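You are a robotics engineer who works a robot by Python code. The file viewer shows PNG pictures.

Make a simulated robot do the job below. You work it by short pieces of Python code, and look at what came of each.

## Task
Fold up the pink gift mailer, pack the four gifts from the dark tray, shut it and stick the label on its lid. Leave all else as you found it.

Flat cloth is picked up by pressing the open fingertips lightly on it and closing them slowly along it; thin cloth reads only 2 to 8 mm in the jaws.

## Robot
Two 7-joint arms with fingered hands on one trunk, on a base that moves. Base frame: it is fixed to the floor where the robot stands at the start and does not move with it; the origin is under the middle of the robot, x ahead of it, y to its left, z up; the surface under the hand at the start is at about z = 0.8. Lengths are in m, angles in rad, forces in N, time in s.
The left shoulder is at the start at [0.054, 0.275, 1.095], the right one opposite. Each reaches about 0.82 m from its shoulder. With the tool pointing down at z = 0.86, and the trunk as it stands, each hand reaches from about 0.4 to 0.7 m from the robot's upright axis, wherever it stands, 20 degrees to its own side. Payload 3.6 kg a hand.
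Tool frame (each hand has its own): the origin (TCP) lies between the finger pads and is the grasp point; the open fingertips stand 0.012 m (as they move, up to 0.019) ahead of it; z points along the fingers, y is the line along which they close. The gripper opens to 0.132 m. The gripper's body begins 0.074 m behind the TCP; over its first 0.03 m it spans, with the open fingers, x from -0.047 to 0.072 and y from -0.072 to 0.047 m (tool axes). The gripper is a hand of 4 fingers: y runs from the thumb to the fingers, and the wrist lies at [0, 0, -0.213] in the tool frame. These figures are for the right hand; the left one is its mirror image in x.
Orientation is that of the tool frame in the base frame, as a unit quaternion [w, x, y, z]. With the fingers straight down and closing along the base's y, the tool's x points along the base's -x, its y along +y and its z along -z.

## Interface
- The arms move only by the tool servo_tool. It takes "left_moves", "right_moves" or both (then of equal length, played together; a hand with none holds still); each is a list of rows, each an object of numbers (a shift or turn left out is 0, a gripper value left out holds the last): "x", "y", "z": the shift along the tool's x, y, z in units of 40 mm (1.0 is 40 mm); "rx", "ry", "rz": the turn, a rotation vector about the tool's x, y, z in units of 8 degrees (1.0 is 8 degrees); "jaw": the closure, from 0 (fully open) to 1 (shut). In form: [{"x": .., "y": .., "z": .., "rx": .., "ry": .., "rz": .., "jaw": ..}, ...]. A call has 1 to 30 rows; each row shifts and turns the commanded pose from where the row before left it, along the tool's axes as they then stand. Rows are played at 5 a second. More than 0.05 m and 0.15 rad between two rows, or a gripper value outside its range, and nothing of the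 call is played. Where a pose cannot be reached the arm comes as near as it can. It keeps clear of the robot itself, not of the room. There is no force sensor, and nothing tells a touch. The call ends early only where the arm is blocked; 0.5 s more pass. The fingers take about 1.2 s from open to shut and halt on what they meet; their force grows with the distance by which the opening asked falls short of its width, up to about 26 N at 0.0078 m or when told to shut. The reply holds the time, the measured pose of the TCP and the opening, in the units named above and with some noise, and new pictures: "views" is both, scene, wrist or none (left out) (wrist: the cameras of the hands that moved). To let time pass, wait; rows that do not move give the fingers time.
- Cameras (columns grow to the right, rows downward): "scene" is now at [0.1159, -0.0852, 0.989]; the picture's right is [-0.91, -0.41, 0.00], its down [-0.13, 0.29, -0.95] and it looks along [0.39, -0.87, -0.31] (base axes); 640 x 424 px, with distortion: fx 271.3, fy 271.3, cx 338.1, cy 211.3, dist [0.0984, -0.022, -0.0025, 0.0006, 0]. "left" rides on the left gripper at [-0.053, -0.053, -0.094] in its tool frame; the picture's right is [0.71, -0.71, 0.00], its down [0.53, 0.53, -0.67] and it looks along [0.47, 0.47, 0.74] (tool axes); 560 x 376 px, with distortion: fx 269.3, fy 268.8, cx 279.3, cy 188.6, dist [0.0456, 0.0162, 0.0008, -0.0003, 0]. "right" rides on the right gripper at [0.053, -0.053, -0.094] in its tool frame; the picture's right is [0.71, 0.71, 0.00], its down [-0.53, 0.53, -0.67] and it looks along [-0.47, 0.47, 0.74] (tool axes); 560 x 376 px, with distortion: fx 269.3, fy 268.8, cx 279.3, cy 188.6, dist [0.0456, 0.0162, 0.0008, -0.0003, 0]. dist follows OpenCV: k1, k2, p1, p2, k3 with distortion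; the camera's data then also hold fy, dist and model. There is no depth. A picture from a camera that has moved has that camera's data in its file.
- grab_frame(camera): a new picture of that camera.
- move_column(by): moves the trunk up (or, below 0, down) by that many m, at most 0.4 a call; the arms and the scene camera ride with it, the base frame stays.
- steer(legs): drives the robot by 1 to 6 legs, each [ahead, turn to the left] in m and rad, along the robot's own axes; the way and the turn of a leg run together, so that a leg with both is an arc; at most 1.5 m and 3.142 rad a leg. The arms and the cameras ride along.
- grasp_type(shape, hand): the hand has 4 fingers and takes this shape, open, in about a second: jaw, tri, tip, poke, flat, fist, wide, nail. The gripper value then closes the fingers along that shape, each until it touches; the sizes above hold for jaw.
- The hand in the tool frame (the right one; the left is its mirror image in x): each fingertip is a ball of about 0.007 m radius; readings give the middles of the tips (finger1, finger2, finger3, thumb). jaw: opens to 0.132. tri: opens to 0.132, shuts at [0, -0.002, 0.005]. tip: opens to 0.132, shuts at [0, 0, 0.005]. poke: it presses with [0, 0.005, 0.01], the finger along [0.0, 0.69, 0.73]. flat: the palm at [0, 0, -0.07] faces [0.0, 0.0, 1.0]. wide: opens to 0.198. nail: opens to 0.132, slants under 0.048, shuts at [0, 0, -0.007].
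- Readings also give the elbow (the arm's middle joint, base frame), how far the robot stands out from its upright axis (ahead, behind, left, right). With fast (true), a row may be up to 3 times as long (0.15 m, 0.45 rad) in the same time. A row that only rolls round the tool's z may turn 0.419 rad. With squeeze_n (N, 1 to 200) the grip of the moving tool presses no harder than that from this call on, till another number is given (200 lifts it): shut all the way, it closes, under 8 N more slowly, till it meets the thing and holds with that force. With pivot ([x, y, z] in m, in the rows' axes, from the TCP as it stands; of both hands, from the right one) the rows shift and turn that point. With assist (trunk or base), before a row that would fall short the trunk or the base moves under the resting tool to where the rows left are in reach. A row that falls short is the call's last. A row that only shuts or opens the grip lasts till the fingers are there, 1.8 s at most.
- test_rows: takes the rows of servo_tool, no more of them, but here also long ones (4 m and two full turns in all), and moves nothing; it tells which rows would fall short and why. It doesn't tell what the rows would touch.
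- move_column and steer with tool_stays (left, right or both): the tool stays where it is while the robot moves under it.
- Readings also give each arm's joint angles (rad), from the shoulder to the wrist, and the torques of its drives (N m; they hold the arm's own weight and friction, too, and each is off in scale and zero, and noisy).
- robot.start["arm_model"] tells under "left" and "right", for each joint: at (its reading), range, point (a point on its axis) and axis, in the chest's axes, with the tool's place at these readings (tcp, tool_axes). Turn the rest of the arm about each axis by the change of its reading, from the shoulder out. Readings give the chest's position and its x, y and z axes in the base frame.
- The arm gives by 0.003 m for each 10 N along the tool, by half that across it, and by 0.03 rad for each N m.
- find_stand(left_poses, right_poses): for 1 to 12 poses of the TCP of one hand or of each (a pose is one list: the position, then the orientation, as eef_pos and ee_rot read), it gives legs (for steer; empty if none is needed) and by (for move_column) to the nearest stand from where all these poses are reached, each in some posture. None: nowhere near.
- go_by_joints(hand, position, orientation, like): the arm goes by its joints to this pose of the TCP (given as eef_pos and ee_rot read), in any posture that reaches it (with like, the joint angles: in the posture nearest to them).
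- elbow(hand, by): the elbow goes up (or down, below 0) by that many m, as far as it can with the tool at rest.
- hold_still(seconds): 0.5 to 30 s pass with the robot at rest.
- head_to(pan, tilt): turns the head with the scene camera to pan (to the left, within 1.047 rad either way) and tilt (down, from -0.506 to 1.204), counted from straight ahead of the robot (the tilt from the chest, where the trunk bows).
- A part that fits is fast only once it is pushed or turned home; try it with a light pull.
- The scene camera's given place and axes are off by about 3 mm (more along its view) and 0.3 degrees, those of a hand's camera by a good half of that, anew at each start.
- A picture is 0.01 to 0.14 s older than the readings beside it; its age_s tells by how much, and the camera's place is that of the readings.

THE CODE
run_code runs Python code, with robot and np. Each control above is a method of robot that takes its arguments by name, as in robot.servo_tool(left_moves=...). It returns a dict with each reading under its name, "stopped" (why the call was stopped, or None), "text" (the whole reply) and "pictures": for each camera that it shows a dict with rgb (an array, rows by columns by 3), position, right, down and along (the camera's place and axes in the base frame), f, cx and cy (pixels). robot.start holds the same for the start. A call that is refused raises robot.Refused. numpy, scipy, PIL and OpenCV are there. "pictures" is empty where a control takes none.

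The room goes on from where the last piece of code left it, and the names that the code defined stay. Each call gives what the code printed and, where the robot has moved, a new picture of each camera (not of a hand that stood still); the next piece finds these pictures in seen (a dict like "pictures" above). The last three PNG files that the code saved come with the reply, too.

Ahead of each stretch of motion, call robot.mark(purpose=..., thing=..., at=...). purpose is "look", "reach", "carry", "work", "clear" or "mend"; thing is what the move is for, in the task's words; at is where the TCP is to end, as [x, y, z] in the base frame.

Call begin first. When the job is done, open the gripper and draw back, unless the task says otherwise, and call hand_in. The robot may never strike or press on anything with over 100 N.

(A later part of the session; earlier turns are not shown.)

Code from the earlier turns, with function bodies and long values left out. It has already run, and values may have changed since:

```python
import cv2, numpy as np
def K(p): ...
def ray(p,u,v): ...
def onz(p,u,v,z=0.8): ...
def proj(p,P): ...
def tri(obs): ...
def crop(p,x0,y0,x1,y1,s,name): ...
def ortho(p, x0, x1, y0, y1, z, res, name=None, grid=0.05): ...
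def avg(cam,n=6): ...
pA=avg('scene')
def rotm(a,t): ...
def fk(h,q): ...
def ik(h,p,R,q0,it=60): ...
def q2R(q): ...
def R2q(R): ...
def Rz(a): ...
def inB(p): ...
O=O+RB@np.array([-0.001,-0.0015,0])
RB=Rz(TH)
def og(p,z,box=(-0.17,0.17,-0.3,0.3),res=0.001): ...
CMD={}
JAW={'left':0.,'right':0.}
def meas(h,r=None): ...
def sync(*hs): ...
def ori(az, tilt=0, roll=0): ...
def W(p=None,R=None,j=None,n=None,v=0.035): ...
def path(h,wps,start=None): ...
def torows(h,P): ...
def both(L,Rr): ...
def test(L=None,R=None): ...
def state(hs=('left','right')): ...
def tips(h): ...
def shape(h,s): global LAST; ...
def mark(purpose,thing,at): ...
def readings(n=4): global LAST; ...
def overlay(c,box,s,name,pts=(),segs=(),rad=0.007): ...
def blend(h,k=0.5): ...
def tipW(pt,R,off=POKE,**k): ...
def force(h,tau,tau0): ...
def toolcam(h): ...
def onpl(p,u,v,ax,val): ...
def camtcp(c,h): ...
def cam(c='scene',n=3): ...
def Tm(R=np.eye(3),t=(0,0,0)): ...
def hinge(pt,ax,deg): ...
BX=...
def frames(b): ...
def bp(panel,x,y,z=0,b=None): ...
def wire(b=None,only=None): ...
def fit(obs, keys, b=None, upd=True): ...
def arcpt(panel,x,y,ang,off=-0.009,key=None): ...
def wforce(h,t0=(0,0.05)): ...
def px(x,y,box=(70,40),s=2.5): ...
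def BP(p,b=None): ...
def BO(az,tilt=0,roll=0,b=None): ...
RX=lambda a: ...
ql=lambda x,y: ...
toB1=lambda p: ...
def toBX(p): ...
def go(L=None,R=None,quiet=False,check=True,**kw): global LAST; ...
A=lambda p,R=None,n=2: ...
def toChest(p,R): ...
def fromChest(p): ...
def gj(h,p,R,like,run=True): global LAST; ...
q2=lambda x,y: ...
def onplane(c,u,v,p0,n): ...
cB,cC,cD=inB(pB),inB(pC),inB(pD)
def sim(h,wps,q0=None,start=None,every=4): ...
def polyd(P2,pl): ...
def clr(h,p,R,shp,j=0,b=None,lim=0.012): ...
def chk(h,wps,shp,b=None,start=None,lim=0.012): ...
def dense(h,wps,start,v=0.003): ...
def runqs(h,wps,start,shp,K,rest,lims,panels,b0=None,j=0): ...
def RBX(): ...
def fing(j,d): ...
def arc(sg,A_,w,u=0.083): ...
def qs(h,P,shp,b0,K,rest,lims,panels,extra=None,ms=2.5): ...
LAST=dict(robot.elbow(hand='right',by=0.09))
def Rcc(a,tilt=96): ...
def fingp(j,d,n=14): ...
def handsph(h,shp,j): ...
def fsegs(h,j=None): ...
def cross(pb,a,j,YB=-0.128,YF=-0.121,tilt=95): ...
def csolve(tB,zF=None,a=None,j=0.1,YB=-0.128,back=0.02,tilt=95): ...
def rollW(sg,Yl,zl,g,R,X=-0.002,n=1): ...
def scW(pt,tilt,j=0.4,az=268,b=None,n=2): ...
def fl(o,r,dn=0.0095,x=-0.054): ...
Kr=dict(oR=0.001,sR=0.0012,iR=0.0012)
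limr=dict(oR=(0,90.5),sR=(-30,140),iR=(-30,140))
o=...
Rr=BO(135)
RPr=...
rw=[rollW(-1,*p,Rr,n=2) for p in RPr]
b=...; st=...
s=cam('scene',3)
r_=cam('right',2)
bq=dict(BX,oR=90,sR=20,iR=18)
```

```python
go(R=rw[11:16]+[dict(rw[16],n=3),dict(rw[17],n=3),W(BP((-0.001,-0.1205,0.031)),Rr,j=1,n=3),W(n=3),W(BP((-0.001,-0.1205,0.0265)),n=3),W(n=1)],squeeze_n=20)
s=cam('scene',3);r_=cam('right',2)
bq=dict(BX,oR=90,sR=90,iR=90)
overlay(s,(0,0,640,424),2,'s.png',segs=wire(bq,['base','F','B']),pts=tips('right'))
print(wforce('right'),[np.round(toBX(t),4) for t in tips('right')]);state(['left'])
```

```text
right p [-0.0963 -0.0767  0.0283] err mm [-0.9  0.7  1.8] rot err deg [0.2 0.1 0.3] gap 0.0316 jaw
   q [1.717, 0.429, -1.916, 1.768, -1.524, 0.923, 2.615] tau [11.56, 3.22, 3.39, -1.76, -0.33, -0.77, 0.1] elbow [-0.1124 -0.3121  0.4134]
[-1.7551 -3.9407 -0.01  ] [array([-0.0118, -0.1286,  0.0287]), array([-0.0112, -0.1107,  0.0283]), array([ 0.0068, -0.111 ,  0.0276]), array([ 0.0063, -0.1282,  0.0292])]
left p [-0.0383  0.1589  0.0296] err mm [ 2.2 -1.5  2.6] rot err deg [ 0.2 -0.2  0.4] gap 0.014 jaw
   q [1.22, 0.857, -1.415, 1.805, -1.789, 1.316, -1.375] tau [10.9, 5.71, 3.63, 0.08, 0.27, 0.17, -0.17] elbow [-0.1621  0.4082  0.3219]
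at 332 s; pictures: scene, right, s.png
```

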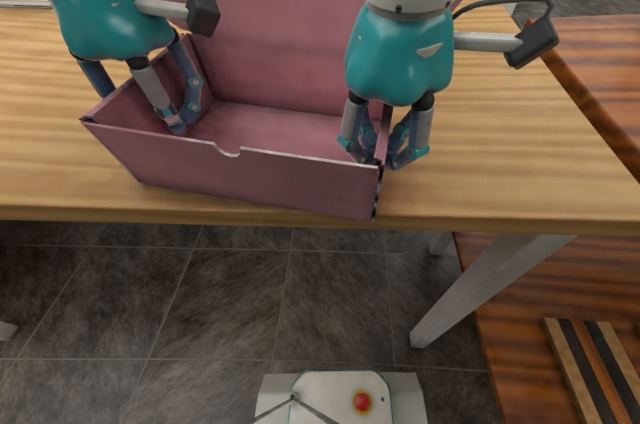

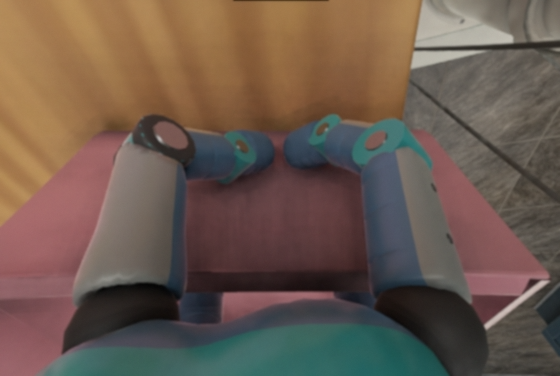

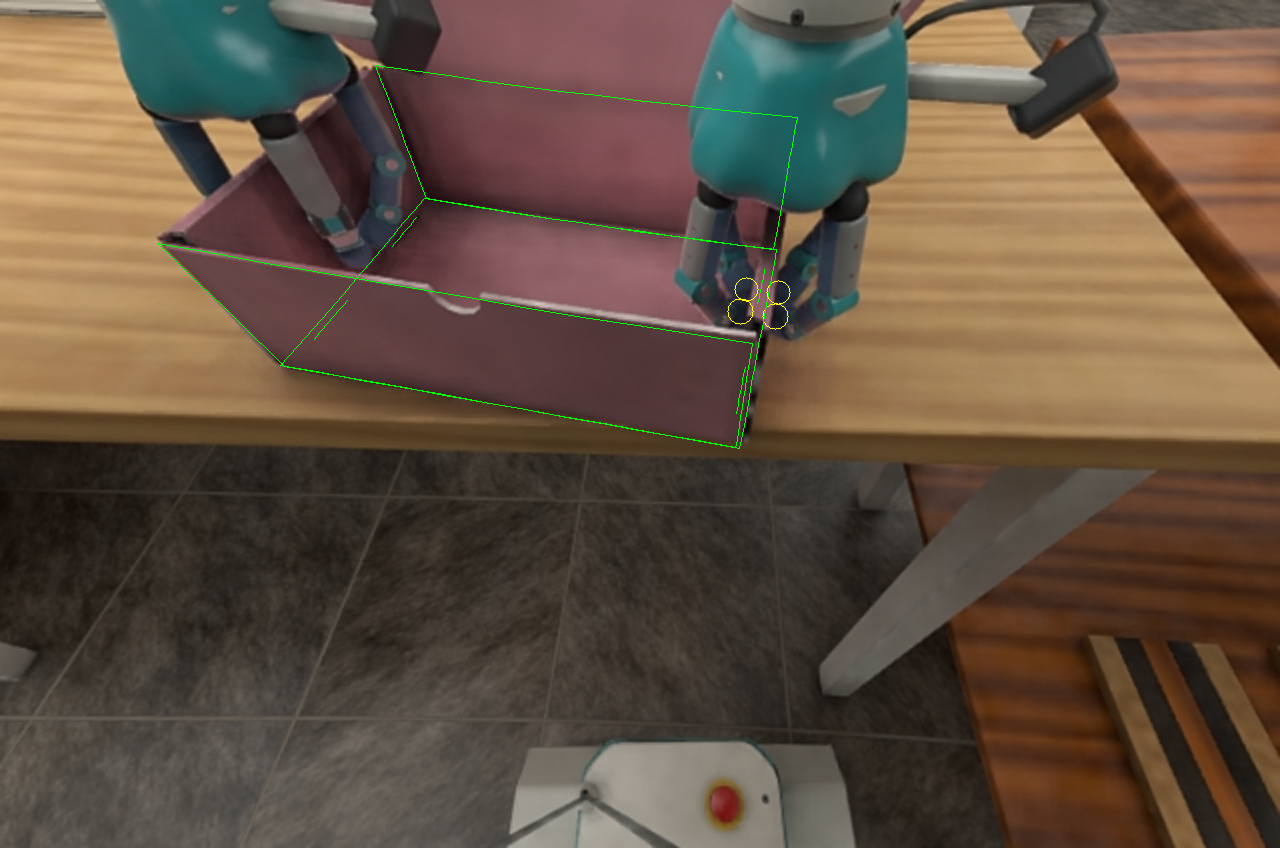

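```python
cA=inB(pA)
im=ortho(cA,-0.2,0.55,0.2,1.3,0.0,0.001,'a.png')
crop(pA,0,0,640,424,2,'b.png')
print(cA['position'],cB['position'])
im=ortho(cB,-0.2,0.55,-0.1,0.9,0.0,0.001,'c.png')
```

```text
[-0.295   0.6669  0.4406] [-0.3174  0.5933  0.4406]
at 332 s; pictures: a.png, b.png, c.png
```

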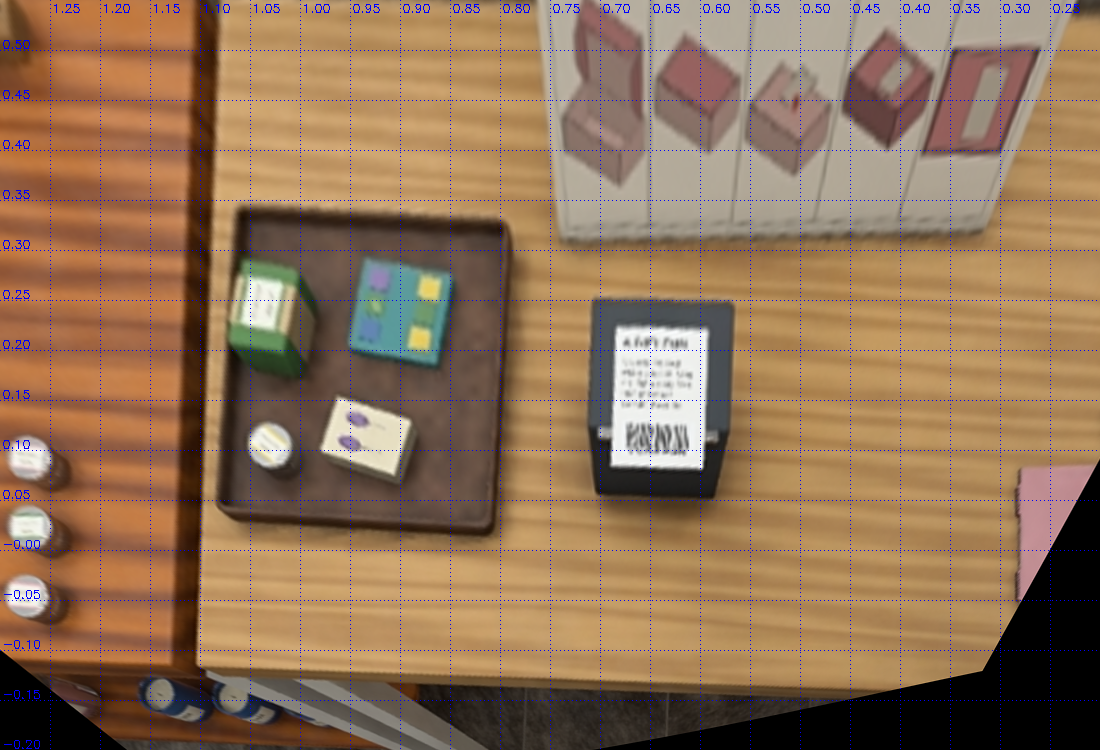

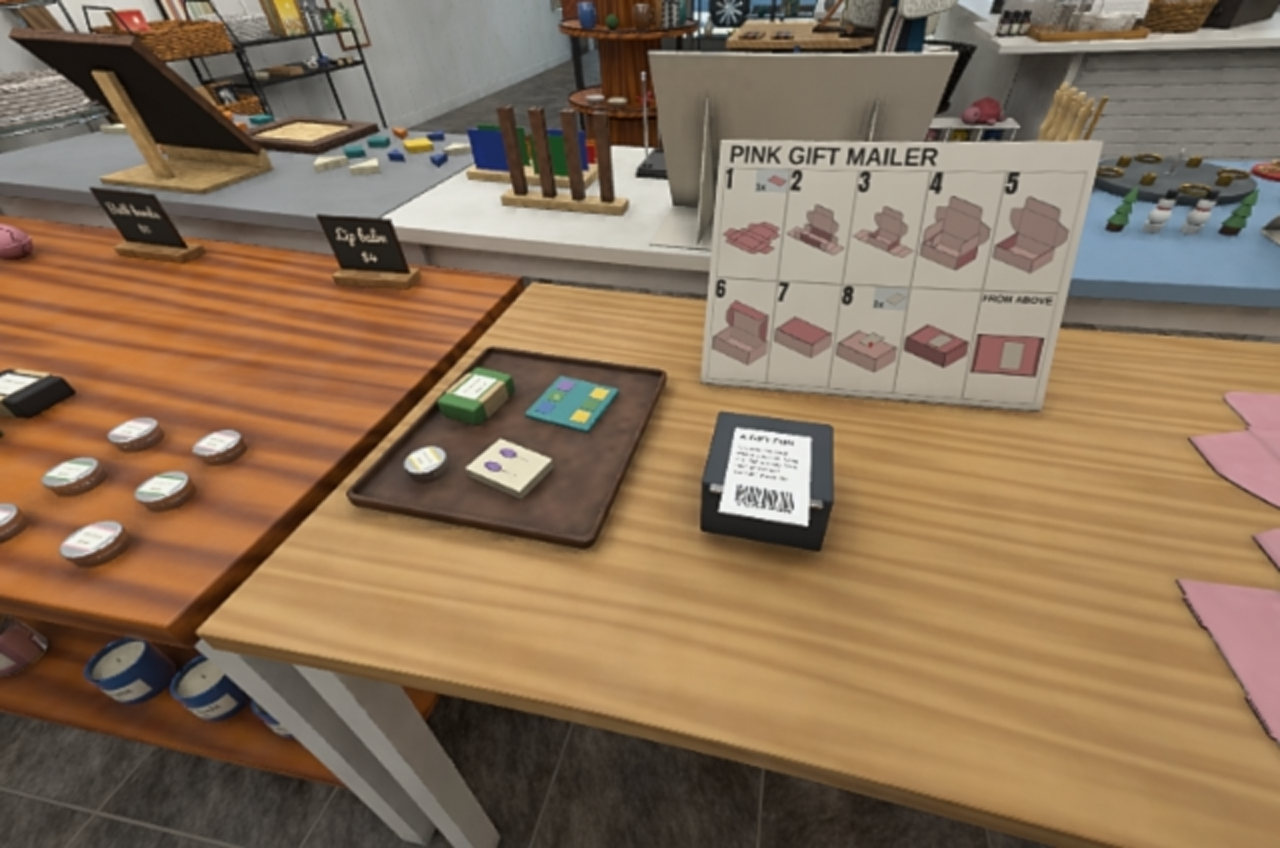

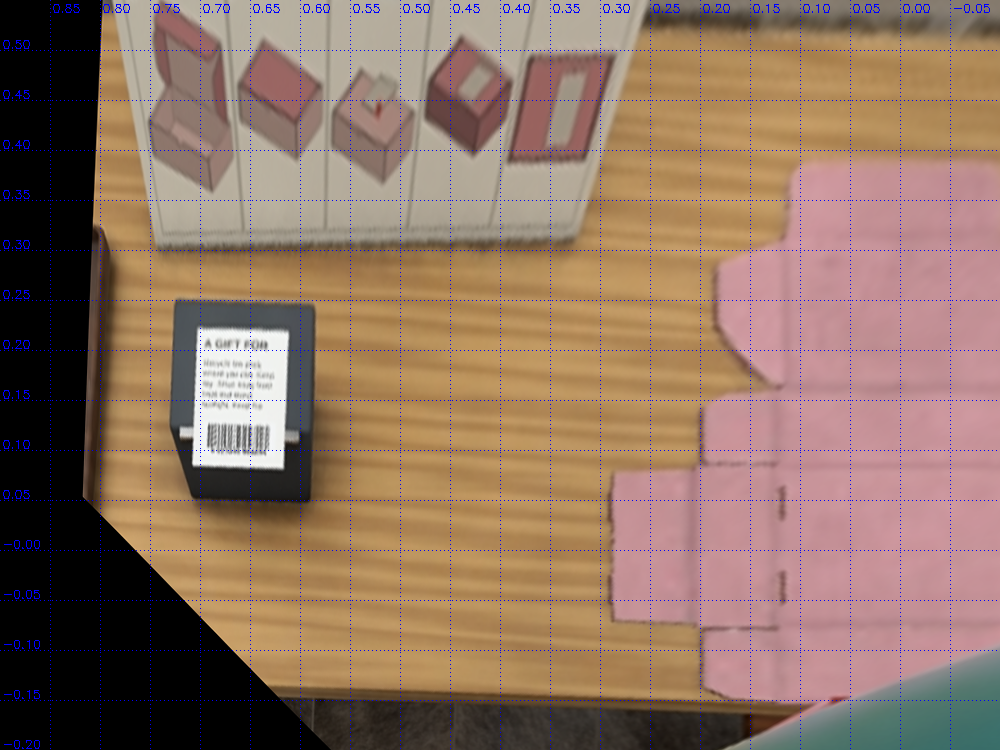

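```python
BX.update(oR=90,sR=90,iR=90,eFR=90,eBR=90)
pl,Rl=CMD['left'];pr,Rr_=CMD['right']
print(toBX(pl),toBX(pr))
mark('carry','pink gift mailer',(-0.02,0.41,0.03))
up=np.array([0,0,0.125])
go(L=[W(pl+[0,0,0.012],n=2),W(pl+up,n=5)],R=[W(pr+[0,0,0.0125],n=2),W(pr+up+[0,0,0.0005],n=5)])
s=cam('scene',2);overlay(s,(0,0,640,424),2,'s.png',segs=wire(dict(BX,z=0.002+0.122),['base','F','B']))
print(LAST['stands out'],LAST['robot x, y, heading'])
```

```text
[0.0015 0.1234 0.027 ] [-0.001  -0.1205  0.0265]
left p [-0.038   0.1597  0.1516] err mm [ 2.5 -0.7 -0.4] rot err deg [0.3 0.  0.3] gap 0.0139 jaw
   q [1.4, 0.962, -1.283, 1.904, -1.56, 1.501, -1.365] tau [13.23, 4.26, 5.97, -0.84, 0.5, -0.18, -0.31] elbow [-0.1615  0.4167  0.3876]
right p [-0.0952 -0.0778  0.153 ] err mm [ 0.2 -0.5  1. ] rot err deg [0.2 0.1 0.3] gap 0.0305 jaw
   q [1.916, 0.586, -1.766, 1.878, -1.292, 1.082, 2.532] tau [13.46, 4.47, 5.04, -3.22, -0.09, -0.25, 0.08] elbow [-0.1331 -0.3346  0.4927]
[0.478, 0.259, 0.514, 0.369] [-0.1967, -0.6345, -0.274]
at 334 s; pictures: scene, right, left, s.png
```

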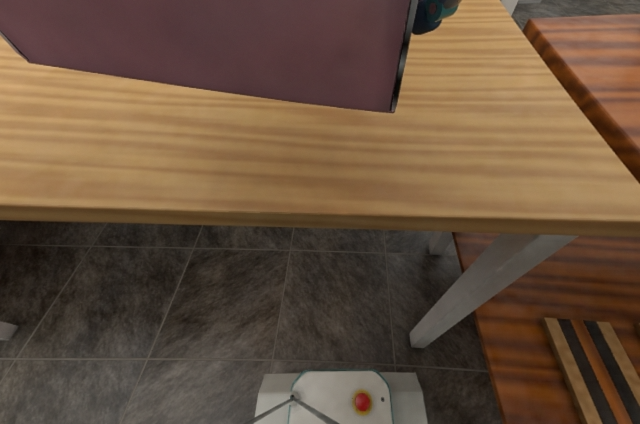

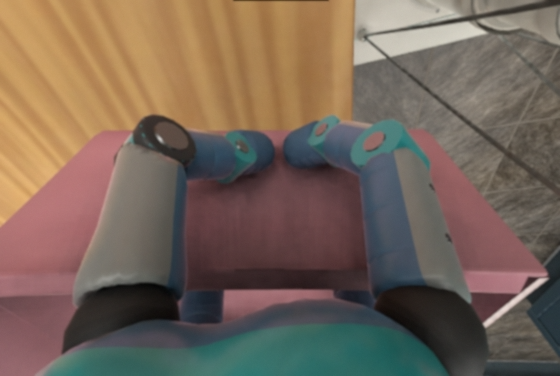

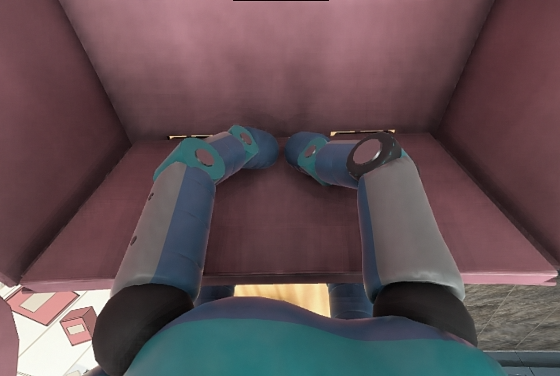

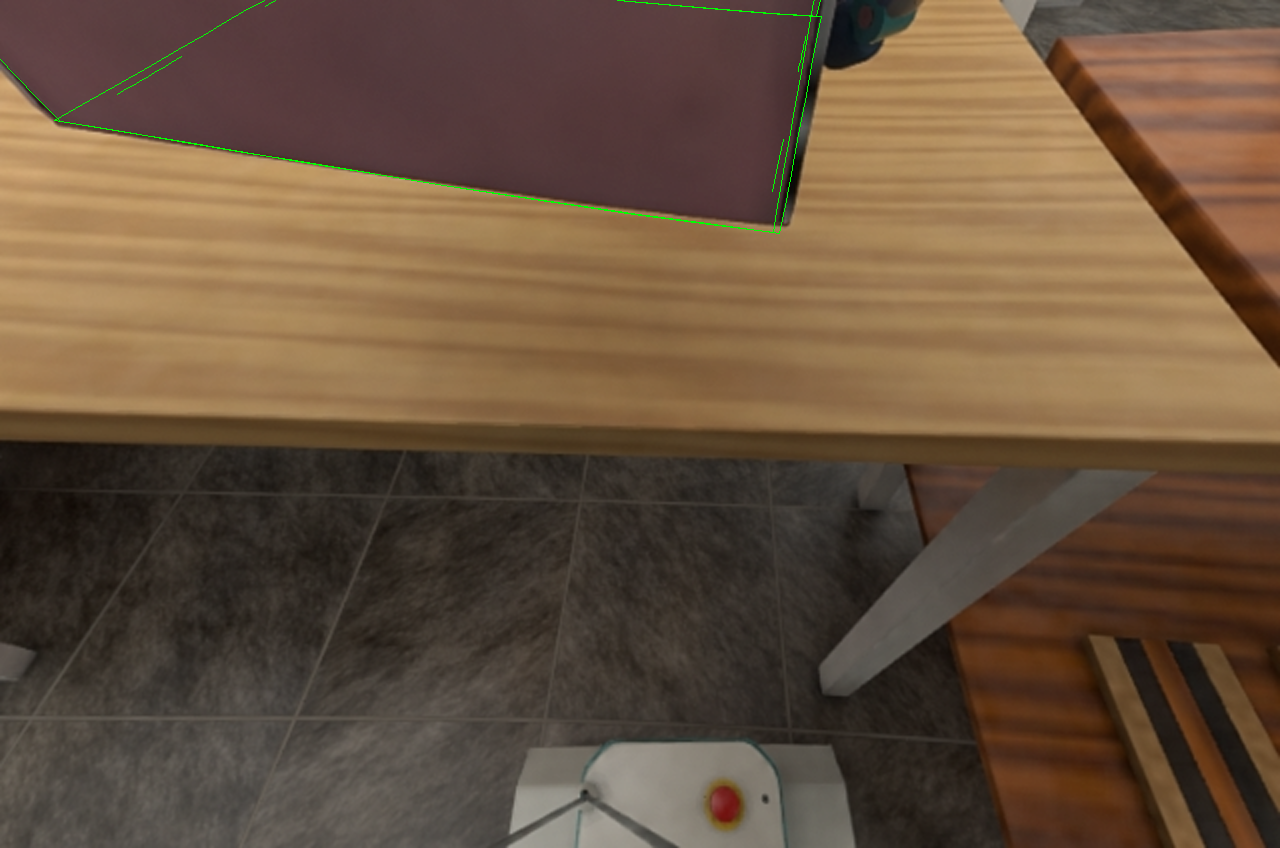

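```python
print('cabinet',onz(cC,*q2(985,120),-0.8),onz(cC,*q2(1280,700),-0.8))
print('left leg',onz(cA,*q2(480,838),-0.8),onz(cA,*q2(420,835),-0.8),onz(s,*q2(20,670),-0.8),'right leg',onz(s,*q2(835,690),-0.8))
def robB():
    x,y,h=LAST['robot x, y, heading'];p=RB.T@(np.array([x,y,0.8])-O);return np.round(p[:2],3),round(np.degrees(h)-np.degrees(np.arctan2(RB[1,0],RB[0,0])),1)
print(robB())
```

```text
cabinet [-1.6598 -1.9996 -0.8   ] [-1.5218  0.2448 -0.8   ]
left leg [-0.0584  1.0715 -0.8   ] [-0.0702  1.1802 -0.8   ] [-0.0813  1.047  -0.8   ] right leg [-0.1363 -0.2981 -0.8   ]
(array([-0.47 , -0.032]), np.float64(-0.0))
at 334 s; pictures: none, as the robot has not moved
```

```python
def chestT():
    C=RB.T@np.array(LAST['chest axes']).T;return RB.T@(np.array(LAST['chest position'])-O),C
def baseT():
    x,y,h=LAST['robot x, y, heading'];return RB.T@(np.array([x,y,0.8])-O),RB.T@Rz(h)
def drive(legs,**kw):
    global LAST
    p0,C0=baseT();r=robot.steer(legs=legs,**kw);LAST=dict(r);p1,C1=baseT();D=C1@C0.T
    if not kw:
        for h in CMD: CMD[h]=(p1+D@(CMD[h][0]-p0),D@CMD[h][1])
    print(r['stopped'],robB(),[l for l in r['text'].split('\n') if not l.startswith(('time','left_','right_','trunk t','robot x','stands','chest','head','left joints allow','right joints allow'))]);state()
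    return p0,p1,D
p0_,p1_,D=drive([[-0.2,0],[0,1.35],[0.44,0],[0.2,-1.38]])
```

```text
None (array([-0.421,  0.539]), np.float64(-2.8)) []
left p [0.0211 0.7112 0.1521] err mm [4.1 0.1 0.1] rot err deg [0.3 0.1 0.5] gap 0.0134 jaw
   q [1.401, 0.96, -1.281, 1.904, -1.559, 1.503, -1.365] tau [13.31, 6.07, 5.86, -0.32, 0.29, -0.02, -0.26] elbow [-0.091   0.9756  0.3882]
right p [-0.0455  0.4766  0.1519] err mm [ 3.8  0.3 -0.1] rot err deg [0.4 0.3 0.3] gap 0.0305 jaw
   q [1.915, 0.588, -1.766, 1.878, -1.292, 1.08, 2.534] tau [14.19, 5.39, 4.87, -2.33, -0.11, -0.03, 0.11] elbow [-0.0942  0.2214  0.4953]
at 346 s; pictures: scene, right, left
```

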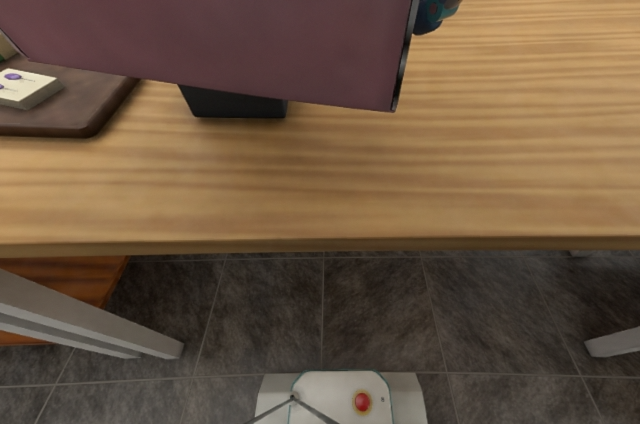

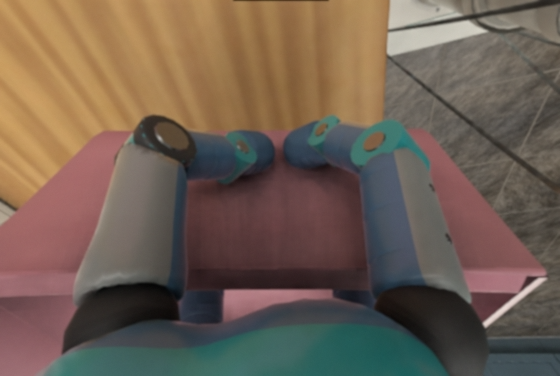

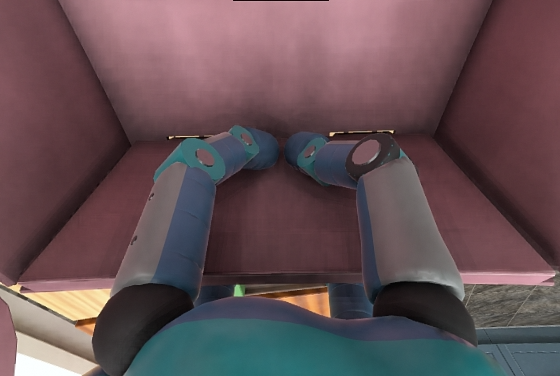

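```python
s=cam('scene',3)
print('dispenser',onz(s,197,116,0),onz(s,287,118,0),'edge',onz(s,100,241,0),onz(s,600,236,0),'tray',onz(s,95,137,0))
c=p1_+D@(np.array([BX['x'],BX['y'],0])-p0_);BX.update(x=c[0]+0.003,y=c[1],th=BX['th']+np.degrees(np.arctan2(D[1,0],D[0,0])));print(BX['x'],BX['y'],BX['th'])
for h in CMD: CMD[h]=(CMD[h][0]+[0.003,0,0],CMD[h][1])
rel={h:(toBX(CMD[h][0]),RBX().T@CMD[h][1]) for h in CMD};print({h:rel[h][0] for h in rel})
BXn=dict(BX,x=-0.03,y=0.40,th=-12.)
def held(f,dz,n):
    b={k:BX[k]+(BXn[k]-BX[k])*f for k in ('x','y','th')}
    return [W(BP(rel[h][0]+[0,0,dz],b),Rz(np.radians(b['th']))@rel[h][1],n=n) for h in ('left','right')]
ws=[held(0.5,0,4),held(0.9,-0.02,3),held(1,-0.06,2),held(1,-0.112,3),held(1,-0.125,3)]
go(L=[w[0] for w in ws],R=[w[1] for w in ws])
BX.update(BXn)
mark('clear','pink gift mailer',BP((0,0.12,0.15)))
go(L=[W(CMD['left'][0]+[0,0,0.004],j=0.8,n=2),W(j=0.5,n=2),W(n=1)],R=[W(CMD['right'][0]+[0,0,0.004],j=0.8,n=2),W(j=0.5,n=2),W(n=1)])
s=cam('scene',3);overlay(s,(0,0,640,424),2,'s.png',segs=wire(BX,['base','F','B']))
```

```text
dispenser [0.0596 0.7032 0.    ] [ 0.0538  0.5863 -0.    ] edge [-0.1258  0.7424  0.    ] [-0.1419  0.2894  0.    ] tray [0.0185 0.808  0.    ]
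-0.013727955334658818 0.592330109953091 -15.174795742332666
{'left': array([0.0015, 0.1234, 0.152 ]), 'right': array([-0.001 , -0.1205,  0.152 ])}
left p [-0.0006  0.5206  0.029 ] err mm [2.3 0.2 2. ] rot err deg [0.5 0.  0.6] gap 0.0134 jaw
   q [1.377, 0.316, -1.452, 1.459, -1.756, 1.37, -1.108] tau [11.6, 4.2, 3.23, 0.13, 0.09, -0.05, -0.16] elbow [-0.0565  0.7939  0.3108]
right p [-0.0549  0.2839  0.0293] err mm [1.1 1.5 2.3] rot err deg [ 0.4 -0.2  0.5] gap 0.0305 jaw
   q [1.621, 1.002, -2.025, 2.061, -1.705, 0.878, 2.307] tau [9.04, 2.42, 2.26, -0.46, 0.22, -0.23, 0.03] elbow [-0.1366  0.0772  0.4305]
left p [0.0009 0.5201 0.0306] err mm [ 3.8 -0.4 -0.4] rot err deg [0.4 0.2 0.4] gap 0.0645 jaw
   q [1.381, 0.314, -1.452, 1.459, -1.752, 1.37, -1.11] tau [13.81, 4.62, 5.14, -0.16, 0.05, 0.0, -0.06] elbow [-0.0565  0.7939  0.3108]
right p [-0.0547  0.2834  0.0295] err mm [ 1.3  1.1 -1.5] rot err deg [ 0.3 -0.   0.4] gap 0.0661 jaw
   q [1.621, 1.005, -2.025, 2.065, -1.705, 0.88, 2.311] tau [12.22, 3.33, 4.33, -0.52, 0.09, -0.01, -0.05] elbow [-0.14    0.0739  0.4298]
at 352 s; pictures: scene, right, left, s.png
```

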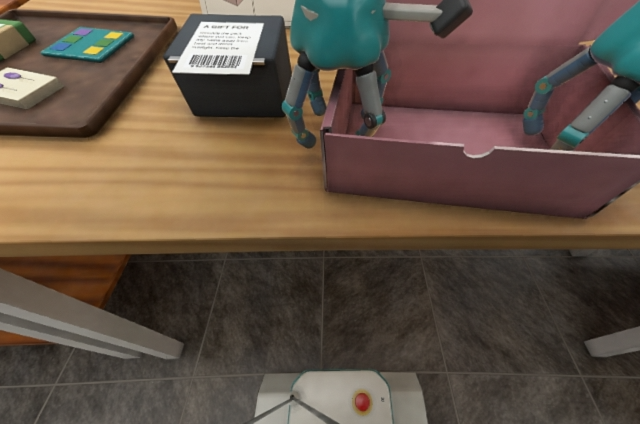

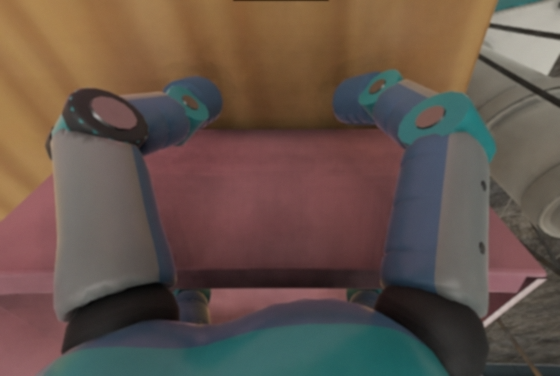

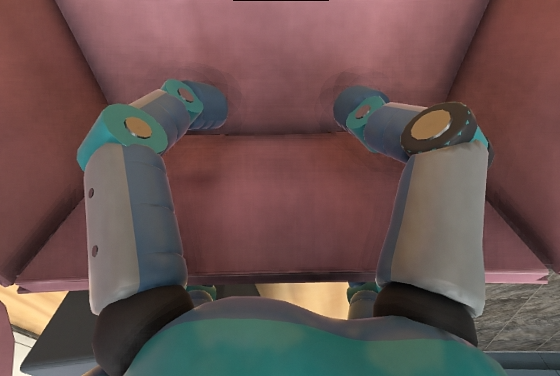

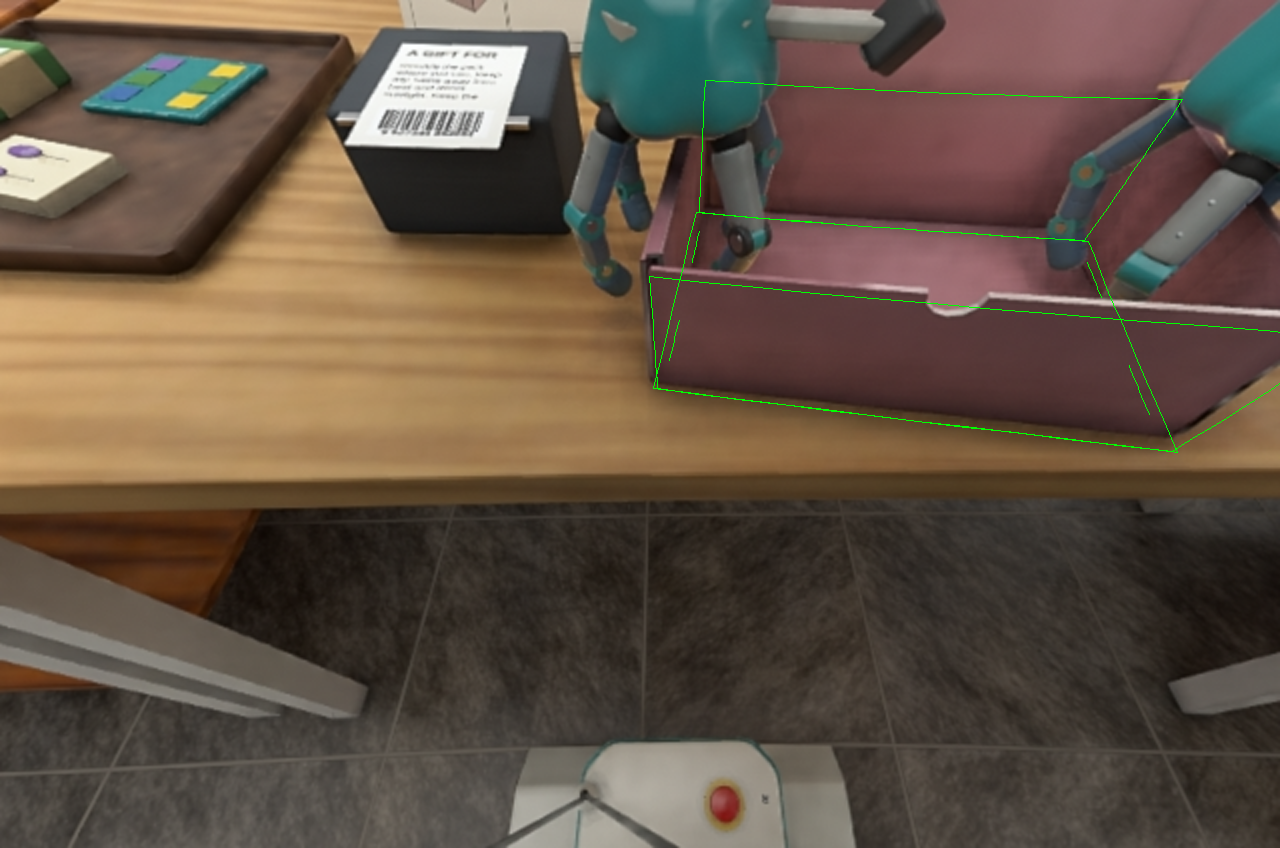

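```python
o=[(s,*q2(652,268),'F',-0.157,0.121),(s,*q2(656,381),'base',-0.079,0.123),(s,*q2(1166,436),'base',-0.079,-0.123),(s,*q2(697,206),'base',0.079,0.118),(s,*q2(958,291),'F',-0.157,0.0)]
fit(o,['x','y','th'])
s_box=s
LAST=dict(robot.head_to(pan=0.6,tilt=0.72))
sT=cam('scene',6);crop(sT,0,0,640,424,2,'s.png')
print(sT['position']);pp,RR,PJ,Ax=fk('left',LAST['left_joint angles']);print([np.round(fromChest(p),3) for p in PJ])
```

```text
{'x': -0.0216, 'y': 0.4009, 'th': -10.8} res [-0.9 -0.4 -0.9 -0.2  0.5 -1.5  0.7  0.8  0.4  0.6]
[-0.2666  0.5807  0.2436]
[array([-0.383,  0.755,  0.362]), array([-0.36 ,  0.817,  0.377]), array([-0.268,  0.819,  0.359]), array([-0.055,  0.795,  0.309]), array([-0.017,  0.709,  0.285]), array([0.001, 0.519, 0.245]), array([0.001, 0.519, 0.19 ])]
at 353 s; pictures: scene, s.png
```

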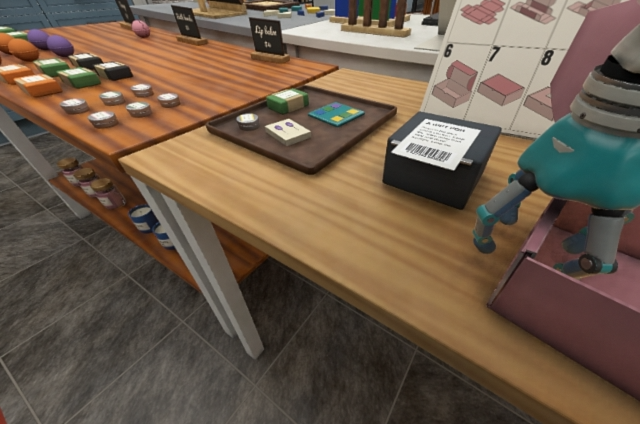

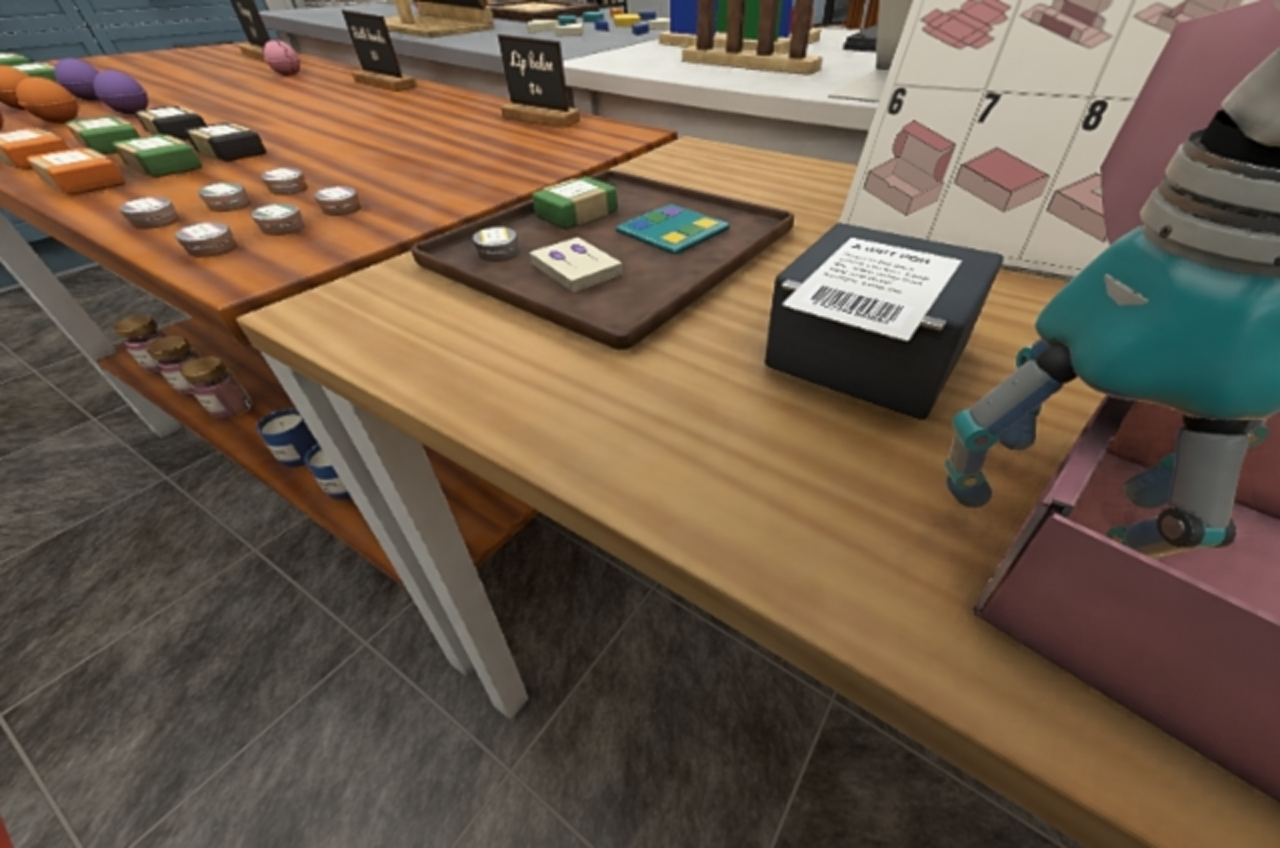

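```python
crop(sT,200,75,400,180,6,'a.png');crop(cA,165,165,345,280,6,'b.png');crop(s_box,0,0,190,145,6,'c.png')
```

```text
at 353 s; pictures: a.png, b.png, c.png
```

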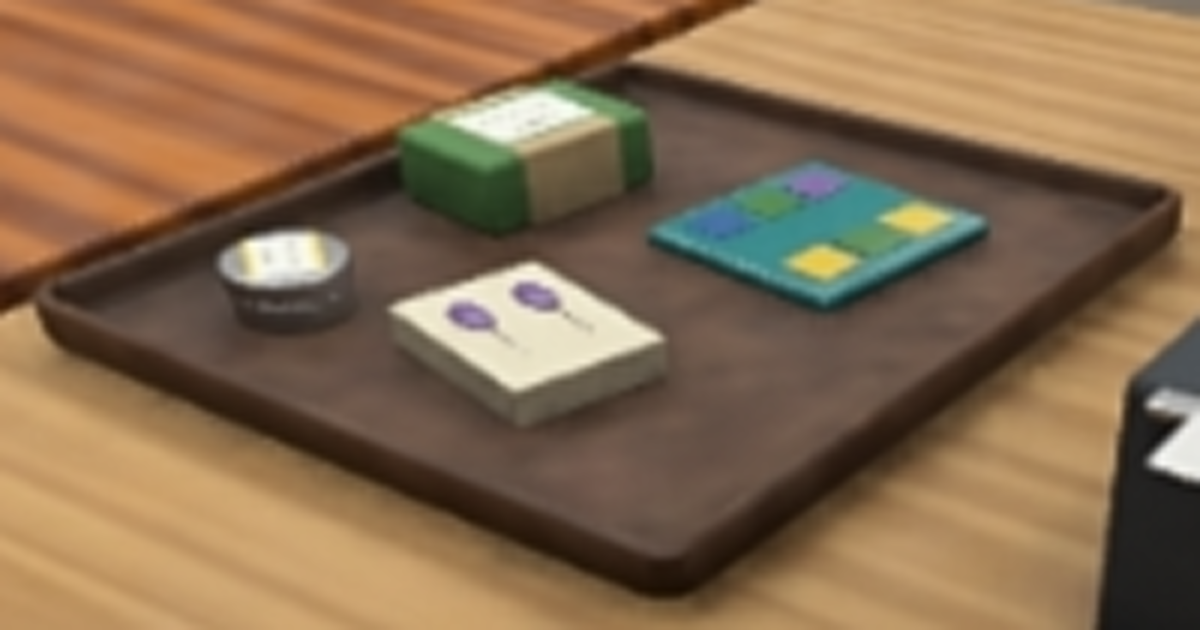

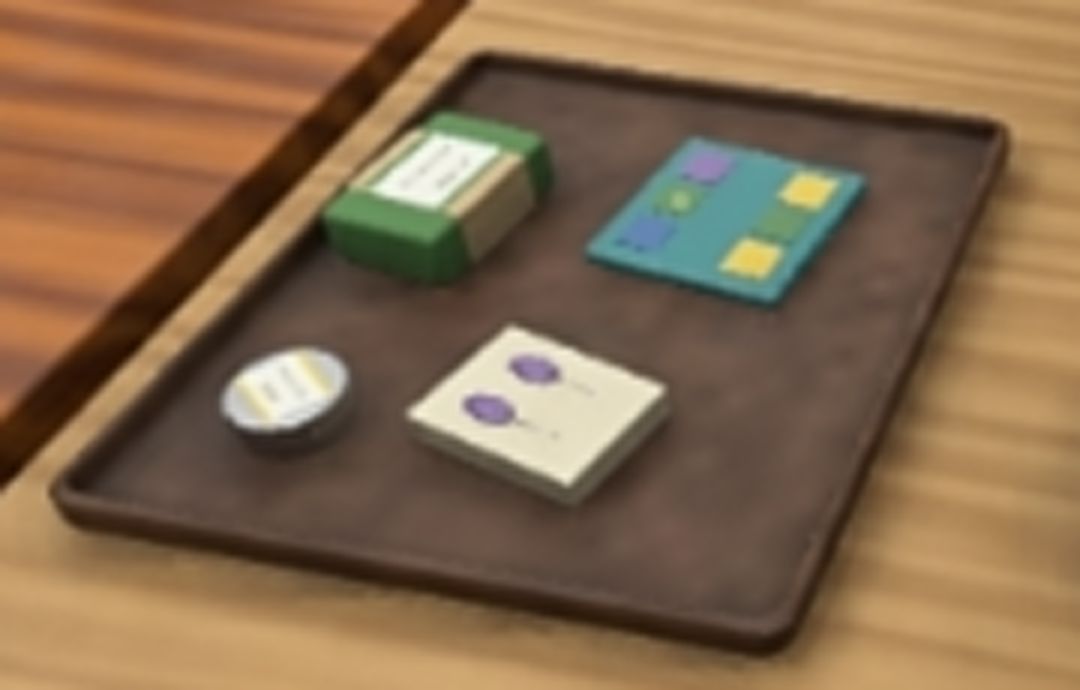

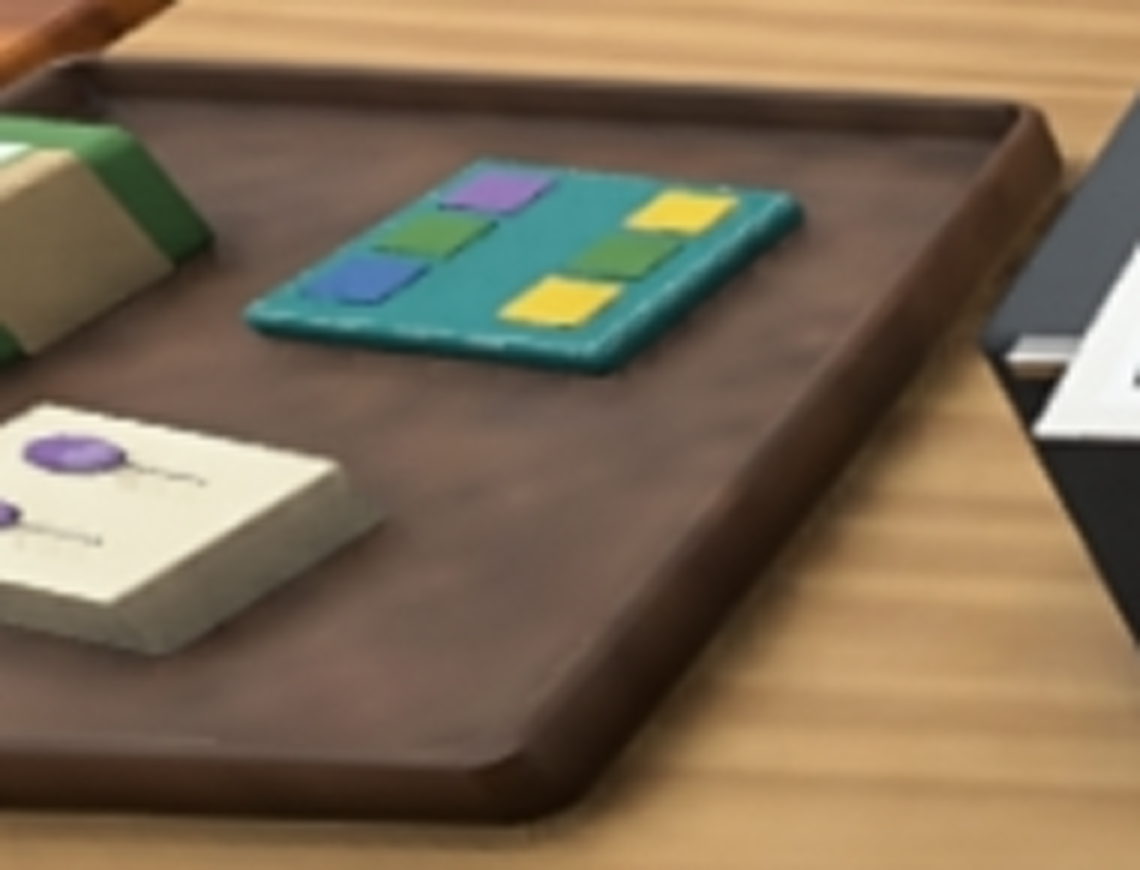

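```python
a=lambda x,y:(sT,*px(x,y,(200,75),6));b_=lambda x,y:(cA,*px(x,y,(165,165),6));c_=lambda x,y:(s_box,*px(x,y,(0,0),6))
G={}
for k,obs in {
'cardNL':[a(388,308),b_(406,413)],'cardFL':[a(532,260),b_(512,324),c_(42,404)],'cardFR':[a(665,338),b_(667,388),c_(338,463)],'cardNR':[a(516,393),b_(567,487),c_(108,603)],
'cardNRb':[a(521,425),b_(571,506),c_(155,653)],'cardFRb':[a(667,370),b_(670,406),c_(385,521)],
'coNL':[a(648,232),b_(585,251),c_(245,311)],'coFL':[a(812,159),b_(692,136),c_(480,159)],'coFR':[a(987,219),b_(866,176),c_(797,194)],'coNR':[a(828,298),b_(773,295),c_(600,351)],'coNRb':[a(829,311),b_(774,306),c_(608,375)],
'soNL':[a(397,132),b_(322,210)],'soNR':[a(490,171),b_(428,243)],'soFR':[a(643,110),b_(543,136),c_(120,127)],'soFL':[a(560,78),b_(440,110)],'soNRb':[a(497,237),b_(440,285)],'soFRb':[a(656,178),b_(555,185),c_(216,243)],
'tin':[a(282,258),b_(285,390)],'rimNR':[a(672,556),b_(778,627),c_(505,765)],'rimFL':[a(620,63),b_(482,50),c_(70,58)],'rimNL':[a(38,295),b_(52,490)],'rimFR':[a(1175,190),b_(1005,120),c_(1025,103)]}.items():
    X,res=tri(obs);G[k]=X;print(k,np.round(X,4),np.round(np.abs(res).max(),1))
for n in ['card','co','so']:
    c=np.mean([G[n+k] for k in ('NL','FL','FR','NR')],0);e1=(G[n+'FL']+G[n+'FR']-G[n+'NL']-G[n+'NR'])/2;e2=(G[n+'FL']+G[n+'NL']-G[n+'FR']-G[n+'NR'])/2
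    print(n,np.round(c,4),'len',round(np.linalg.norm(e1),4),round(np.degrees(np.arctan2(e1[1],e1[0])),1),'wid',round(np.linalg.norm(e2),4),round(np.degrees(np.arctan2(e2[1],e2[0]))-90,1))
z=G['tin'][2];print('tin dia',np.linalg.norm(onz(*a(217,262),z)-onz(*a(349,254),z)),np.linalg.norm(onz(*b_(222,405),z)-onz(*b_(349,375),z)))
```

```text
cardNL [0.0883 0.9691 0.0152] 0.6
cardFL [0.1376 0.9506 0.0176] 0.7
cardFR [0.1136 0.8792 0.0181] 1.1
cardNR [0.0621 0.8961 0.0173] 1.3
cardNRb [0.0626 0.897  0.0065] 1.5
cardFRb [0.1163 0.8815 0.0052] 1.4
coNL [0.1942 0.9451 0.0098] 0.7
coFL [0.2784 0.9285 0.0115] 0.8
coFR [0.263  0.8436 0.0113] 0.7
coNR [0.1799 0.8602 0.0102] 0.7
coNRb [0.1771 0.8591 0.0067] 1.1
soNL [0.1811 1.0474 0.0274] 0.6
soNR [0.1711 0.9967 0.0264] 1.2
soFR [0.2405 0.9789 0.0312] 0.6
soFL [0.2557 1.0316 0.0291] 0.8
soNRb [0.1724 0.9987 0.0026] 1.0
soFRb [0.2396 0.9771 0.0066] 1.4
tin [0.087  1.0124 0.0214] 0.8
rimNR [0.0169 0.8072 0.0151] 1.4
rimFL [0.3178 1.0463 0.0174] 0.6
rimNL [0.0361 1.0699 0.013 ] 0.9
rimFR [0.3023 0.7897 0.0196] 1.0
card [0.1004 0.9237 0.017 ] len 0.0534 -19.4 wid 0.0765 -19.2
co [0.2289 0.8943 0.0107] len 0.0853 -11.2 wid 0.0862 -9.9
so [0.2121 1.0136 0.0285] len 0.074 -13.1 wid 0.0532 -13.7
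tin dia 0.041285452474046865 0.04207282493262593
at 353 s; pictures: none, as the robot has not moved
```

```python
GF={'coaster':((0.229,0.894),-10.5,(0.086,0.086),0.006),'soap':((0.212,1.013),-13.4,(0.076,0.054),0.024),'card':((0.100,0.924),-19.3,(0.0535,0.0765),0.012),'tin':((0.087,1.012),0,(0.042,0.042),0.0165)}
def ikB(h,p,R,q0,shift=(0,0,0),it=150):
    q,e=ik(h,*toChest(np.array(p)-shift,R),q0,it);pp,RR,PJ,Ax=fk(h,q);return np.round(q,2),round(e,4),np.round(fromChest(PJ[3])+shift,2)
q0=LAST['left_joint angles'];sh=np.array([0.06,-0.003,0])
for k,(c,yaw,sz,hh) in GF.items():
    for a_ in (0,90):
        print(k,a_,ikB('left',(*c,0.017),ori(yaw+a_),q0,sh),ikB('left',(*c,0.14),ori(yaw+a_),q0,sh)[:2])
for Y in (-0.045,0.04):
    for a_ in (0,90): print('place',Y,a_,ikB('left',BP((0,Y,0.02)),BO(a_),q0,sh),ikB('left',BP((0,Y,0.14)),BO(a_),q0,sh)[:2])
print(ori(0)@np.array([-0.053,-0.053,0]),ori(90)@np.array([-0.053,-0.053,0]))
```

```text
coaster 0 (array([ 1.22,  0.89, -1.43,  1.  , -1.51,  1.23, -2.93]), np.float64(0.0002), array([-0.03,  0.97,  0.32])) (array([ 1.38,  1.02, -1.35,  1.15, -1.47,  1.45, -2.88]), np.float64(0.0001))
coaster 90 (array([ 1.19,  0.88, -1.36,  1.  , -1.56,  1.26, -1.36]), np.float64(0.0002), array([-0.04,  0.97,  0.32])) (array([ 1.35,  1.02, -1.31,  1.15, -1.5 ,  1.47, -1.31]), np.float64(0.0001))
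soap 0 (array([ 0.99,  1.14, -1.17,  1.17, -1.71,  1.25, -2.96]), np.float64(0.0554), array([-0.1 ,  1.05,  0.32])) (array([ 1.11,  1.27, -1.06,  1.26, -1.62,  1.49, -2.96]), np.float64(0.0506))
soap 90 (array([ 1.13,  1.02, -1.37,  0.87, -1.46,  1.23, -1.7 ]), np.float64(0.0), array([-0.06,  1.01,  0.32])) (array([ 1.29,  1.18, -1.32,  1.04, -1.44,  1.45, -1.64]), np.float64(0.0))
card 0 (array([ 1.16,  1.3 , -1.55,  1.7 , -1.61,  1.07, -2.78]), np.float64(0.0), array([-0.11,  1.06,  0.37])) (array([ 1.3 ,  1.45, -1.39,  1.82, -1.47,  1.33, -2.8 ]), np.float64(0.0))
card 90 (array([ 1.08,  1.29, -1.43,  1.7 , -1.64,  1.12, -1.21]), np.float64(0.0), array([-0.12,  1.07,  0.36])) (array([ 1.24,  1.44, -1.31,  1.82, -1.49,  1.36, -1.22]), np.float64(0.0))
tin 0 (array([ 1.08,  1.44, -1.54,  1.61, -1.51,  1.02, -2.71]), np.float64(0.0), array([-0.15,  1.09,  0.38])) (array([ 1.23,  1.6 , -1.4 ,  1.72, -1.41,  1.29, -2.72]), np.float64(0.0))
tin 90 (array([ 1.  ,  1.43, -1.42,  1.61, -1.54,  1.06, -1.14]), np.float64(0.0001), array([-0.15,  1.09,  0.37])) (array([ 1.17,  1.59, -1.32,  1.72, -1.43,  1.31, -1.15]), np.float64(0.0))
place -0.045 0 (array([ 1.48, -0.21, -1.48,  1.04, -1.73,  1.35, -1.73]), np.float64(0.0003), array([-0.05,  0.64,  0.3 ])) (array([ 1.68, -0.1 , -1.31,  1.19, -1.59,  1.52, -1.67]), np.float64(0.0002))
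place -0.045 90 (array([ 1.42, -0.22, -1.4 ,  1.04, -1.82,  1.41, -0.18]), np.float64(0.0), array([-0.06,  0.64,  0.29])) (array([ 1.64, -0.12, -1.25,  1.19, -1.66,  1.56, -0.1 ]), np.float64(0.0))
place 0.04 0 (array([ 1.43,  0.08, -1.51,  1.43, -1.77,  1.34, -1.64]), np.float64(0.0), array([-0.01,  0.72,  0.3 ])) (array([ 1.61,  0.18, -1.34,  1.55, -1.59,  1.51, -1.6 ]), np.float64(0.0))
place 0.04 90 (array([ 1.35,  0.08, -1.43,  1.43, -1.85,  1.42, -0.09]), np.float64(0.0002), array([-0.01,  0.73,  0.28])) (array([ 1.55,  0.16, -1.28,  1.55, -1.65,  1.57, -0.03]), np.float64(0.0))
[-0.053 -0.053  0.   ] [ 0.053 -0.053  0.   ]
at 353 s; pictures: none, as the robot has not moved
```

```python
pl,Rl=CMD['left'];pr,Rr_=CMD['right']
mark('reach','teal coaster in the dark tray',(0.229,0.894,0.017))
Lw=[W(pl+[0,0,0.10],n=4),W(np.array([0.0,0.60,0.16]),ori(45),j=0.3,n=3),W(np.array([0.03,0.76,0.15]),ori(65),j=0.15,n=4)]
Rw=[W(pr+[0,0,0.10],n=4),W(BP((-0.04,-0.19,0.16)),n=3),W(BP((-0.06,-0.26,0.16)),n=3)]
chk('left',Lw,'jaw',lim=0.006);chk('right',Rw,'jaw',lim=0.006)
go(L=Lw,R=Rw,quiet=True)
drive([[0.06,0]])
Rco=ori(79.5)
go(L=[W(np.array([0.215,0.885,0.11]),Rco,j=0.1),W(np.array([0.229,0.894,0.07]),Rco,n=2)])
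l=cam('left',3);s=cam('scene',3)
def boxsegs(c,yaw,sz,z):
    R=Rz(np.radians(yaw));P=[np.array([c[0],c[1],z])+R@np.array([a_*sz[0]/2,b_*sz[1]/2,0]) for a_,b_ in((1,1),(1,-1),(-1,-1),(-1,1))];return [(P[i],P[(i+1)%4]) for i in range(4)]
gs=sum([boxsegs(c,yaw,sz,0.005+hh) for c,yaw,sz,hh in GF.values()],[])
overlay(l,(0,0,560,376),2,'l.png',segs=gs,pts=tips('left'));overlay(s,(0,0,640,424),2,'s.png',segs=gs,pts=tips('left'))
```

```text
None (array([-0.356,  0.541]), np.float64(-2.9)) []
left p [0.0927 0.756  0.1542] err mm [-2.9 -5.7  4.2] rot err deg [ 0.1 -0.   0.5] gap 0.1128 jaw
   q [1.349, 1.08, -1.248, 1.902, -1.552, 1.501, -0.853] tau [12.71, 5.7, 5.48, -0.88, -0.04, -0.07, -0.02] elbow [-0.0524  1.006   0.3885]
right p [-0.0673  0.1541  0.1583] err mm [-3.1 -4.4 -1.7] rot err deg [0.4 0.2 0.3] gap 0.0662 jaw
   q [1.843, 1.71, -2.002, 2.365, -1.485, 1.169, 1.85] tau [6.92, 0.22, 4.5, -0.99, 0.02, -0.03, 0.0] elbow [-0.2619 -0.0304  0.4868]
left p [0.2252 0.888  0.0716] err mm [-3.8 -6.   1.6] rot err deg [-0.   0.3  0.5] gap 0.1196 jaw
   q [1.23, 0.953, -1.278, 1.119, -1.581, 1.384, -1.292] tau [14.57, 8.35, 4.69, -0.66, -0.06, -0.09, -0.02] elbow [-0.043   0.9851  0.3386]
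at 359 s; pictures: scene, right, left, l.png, s.png
```

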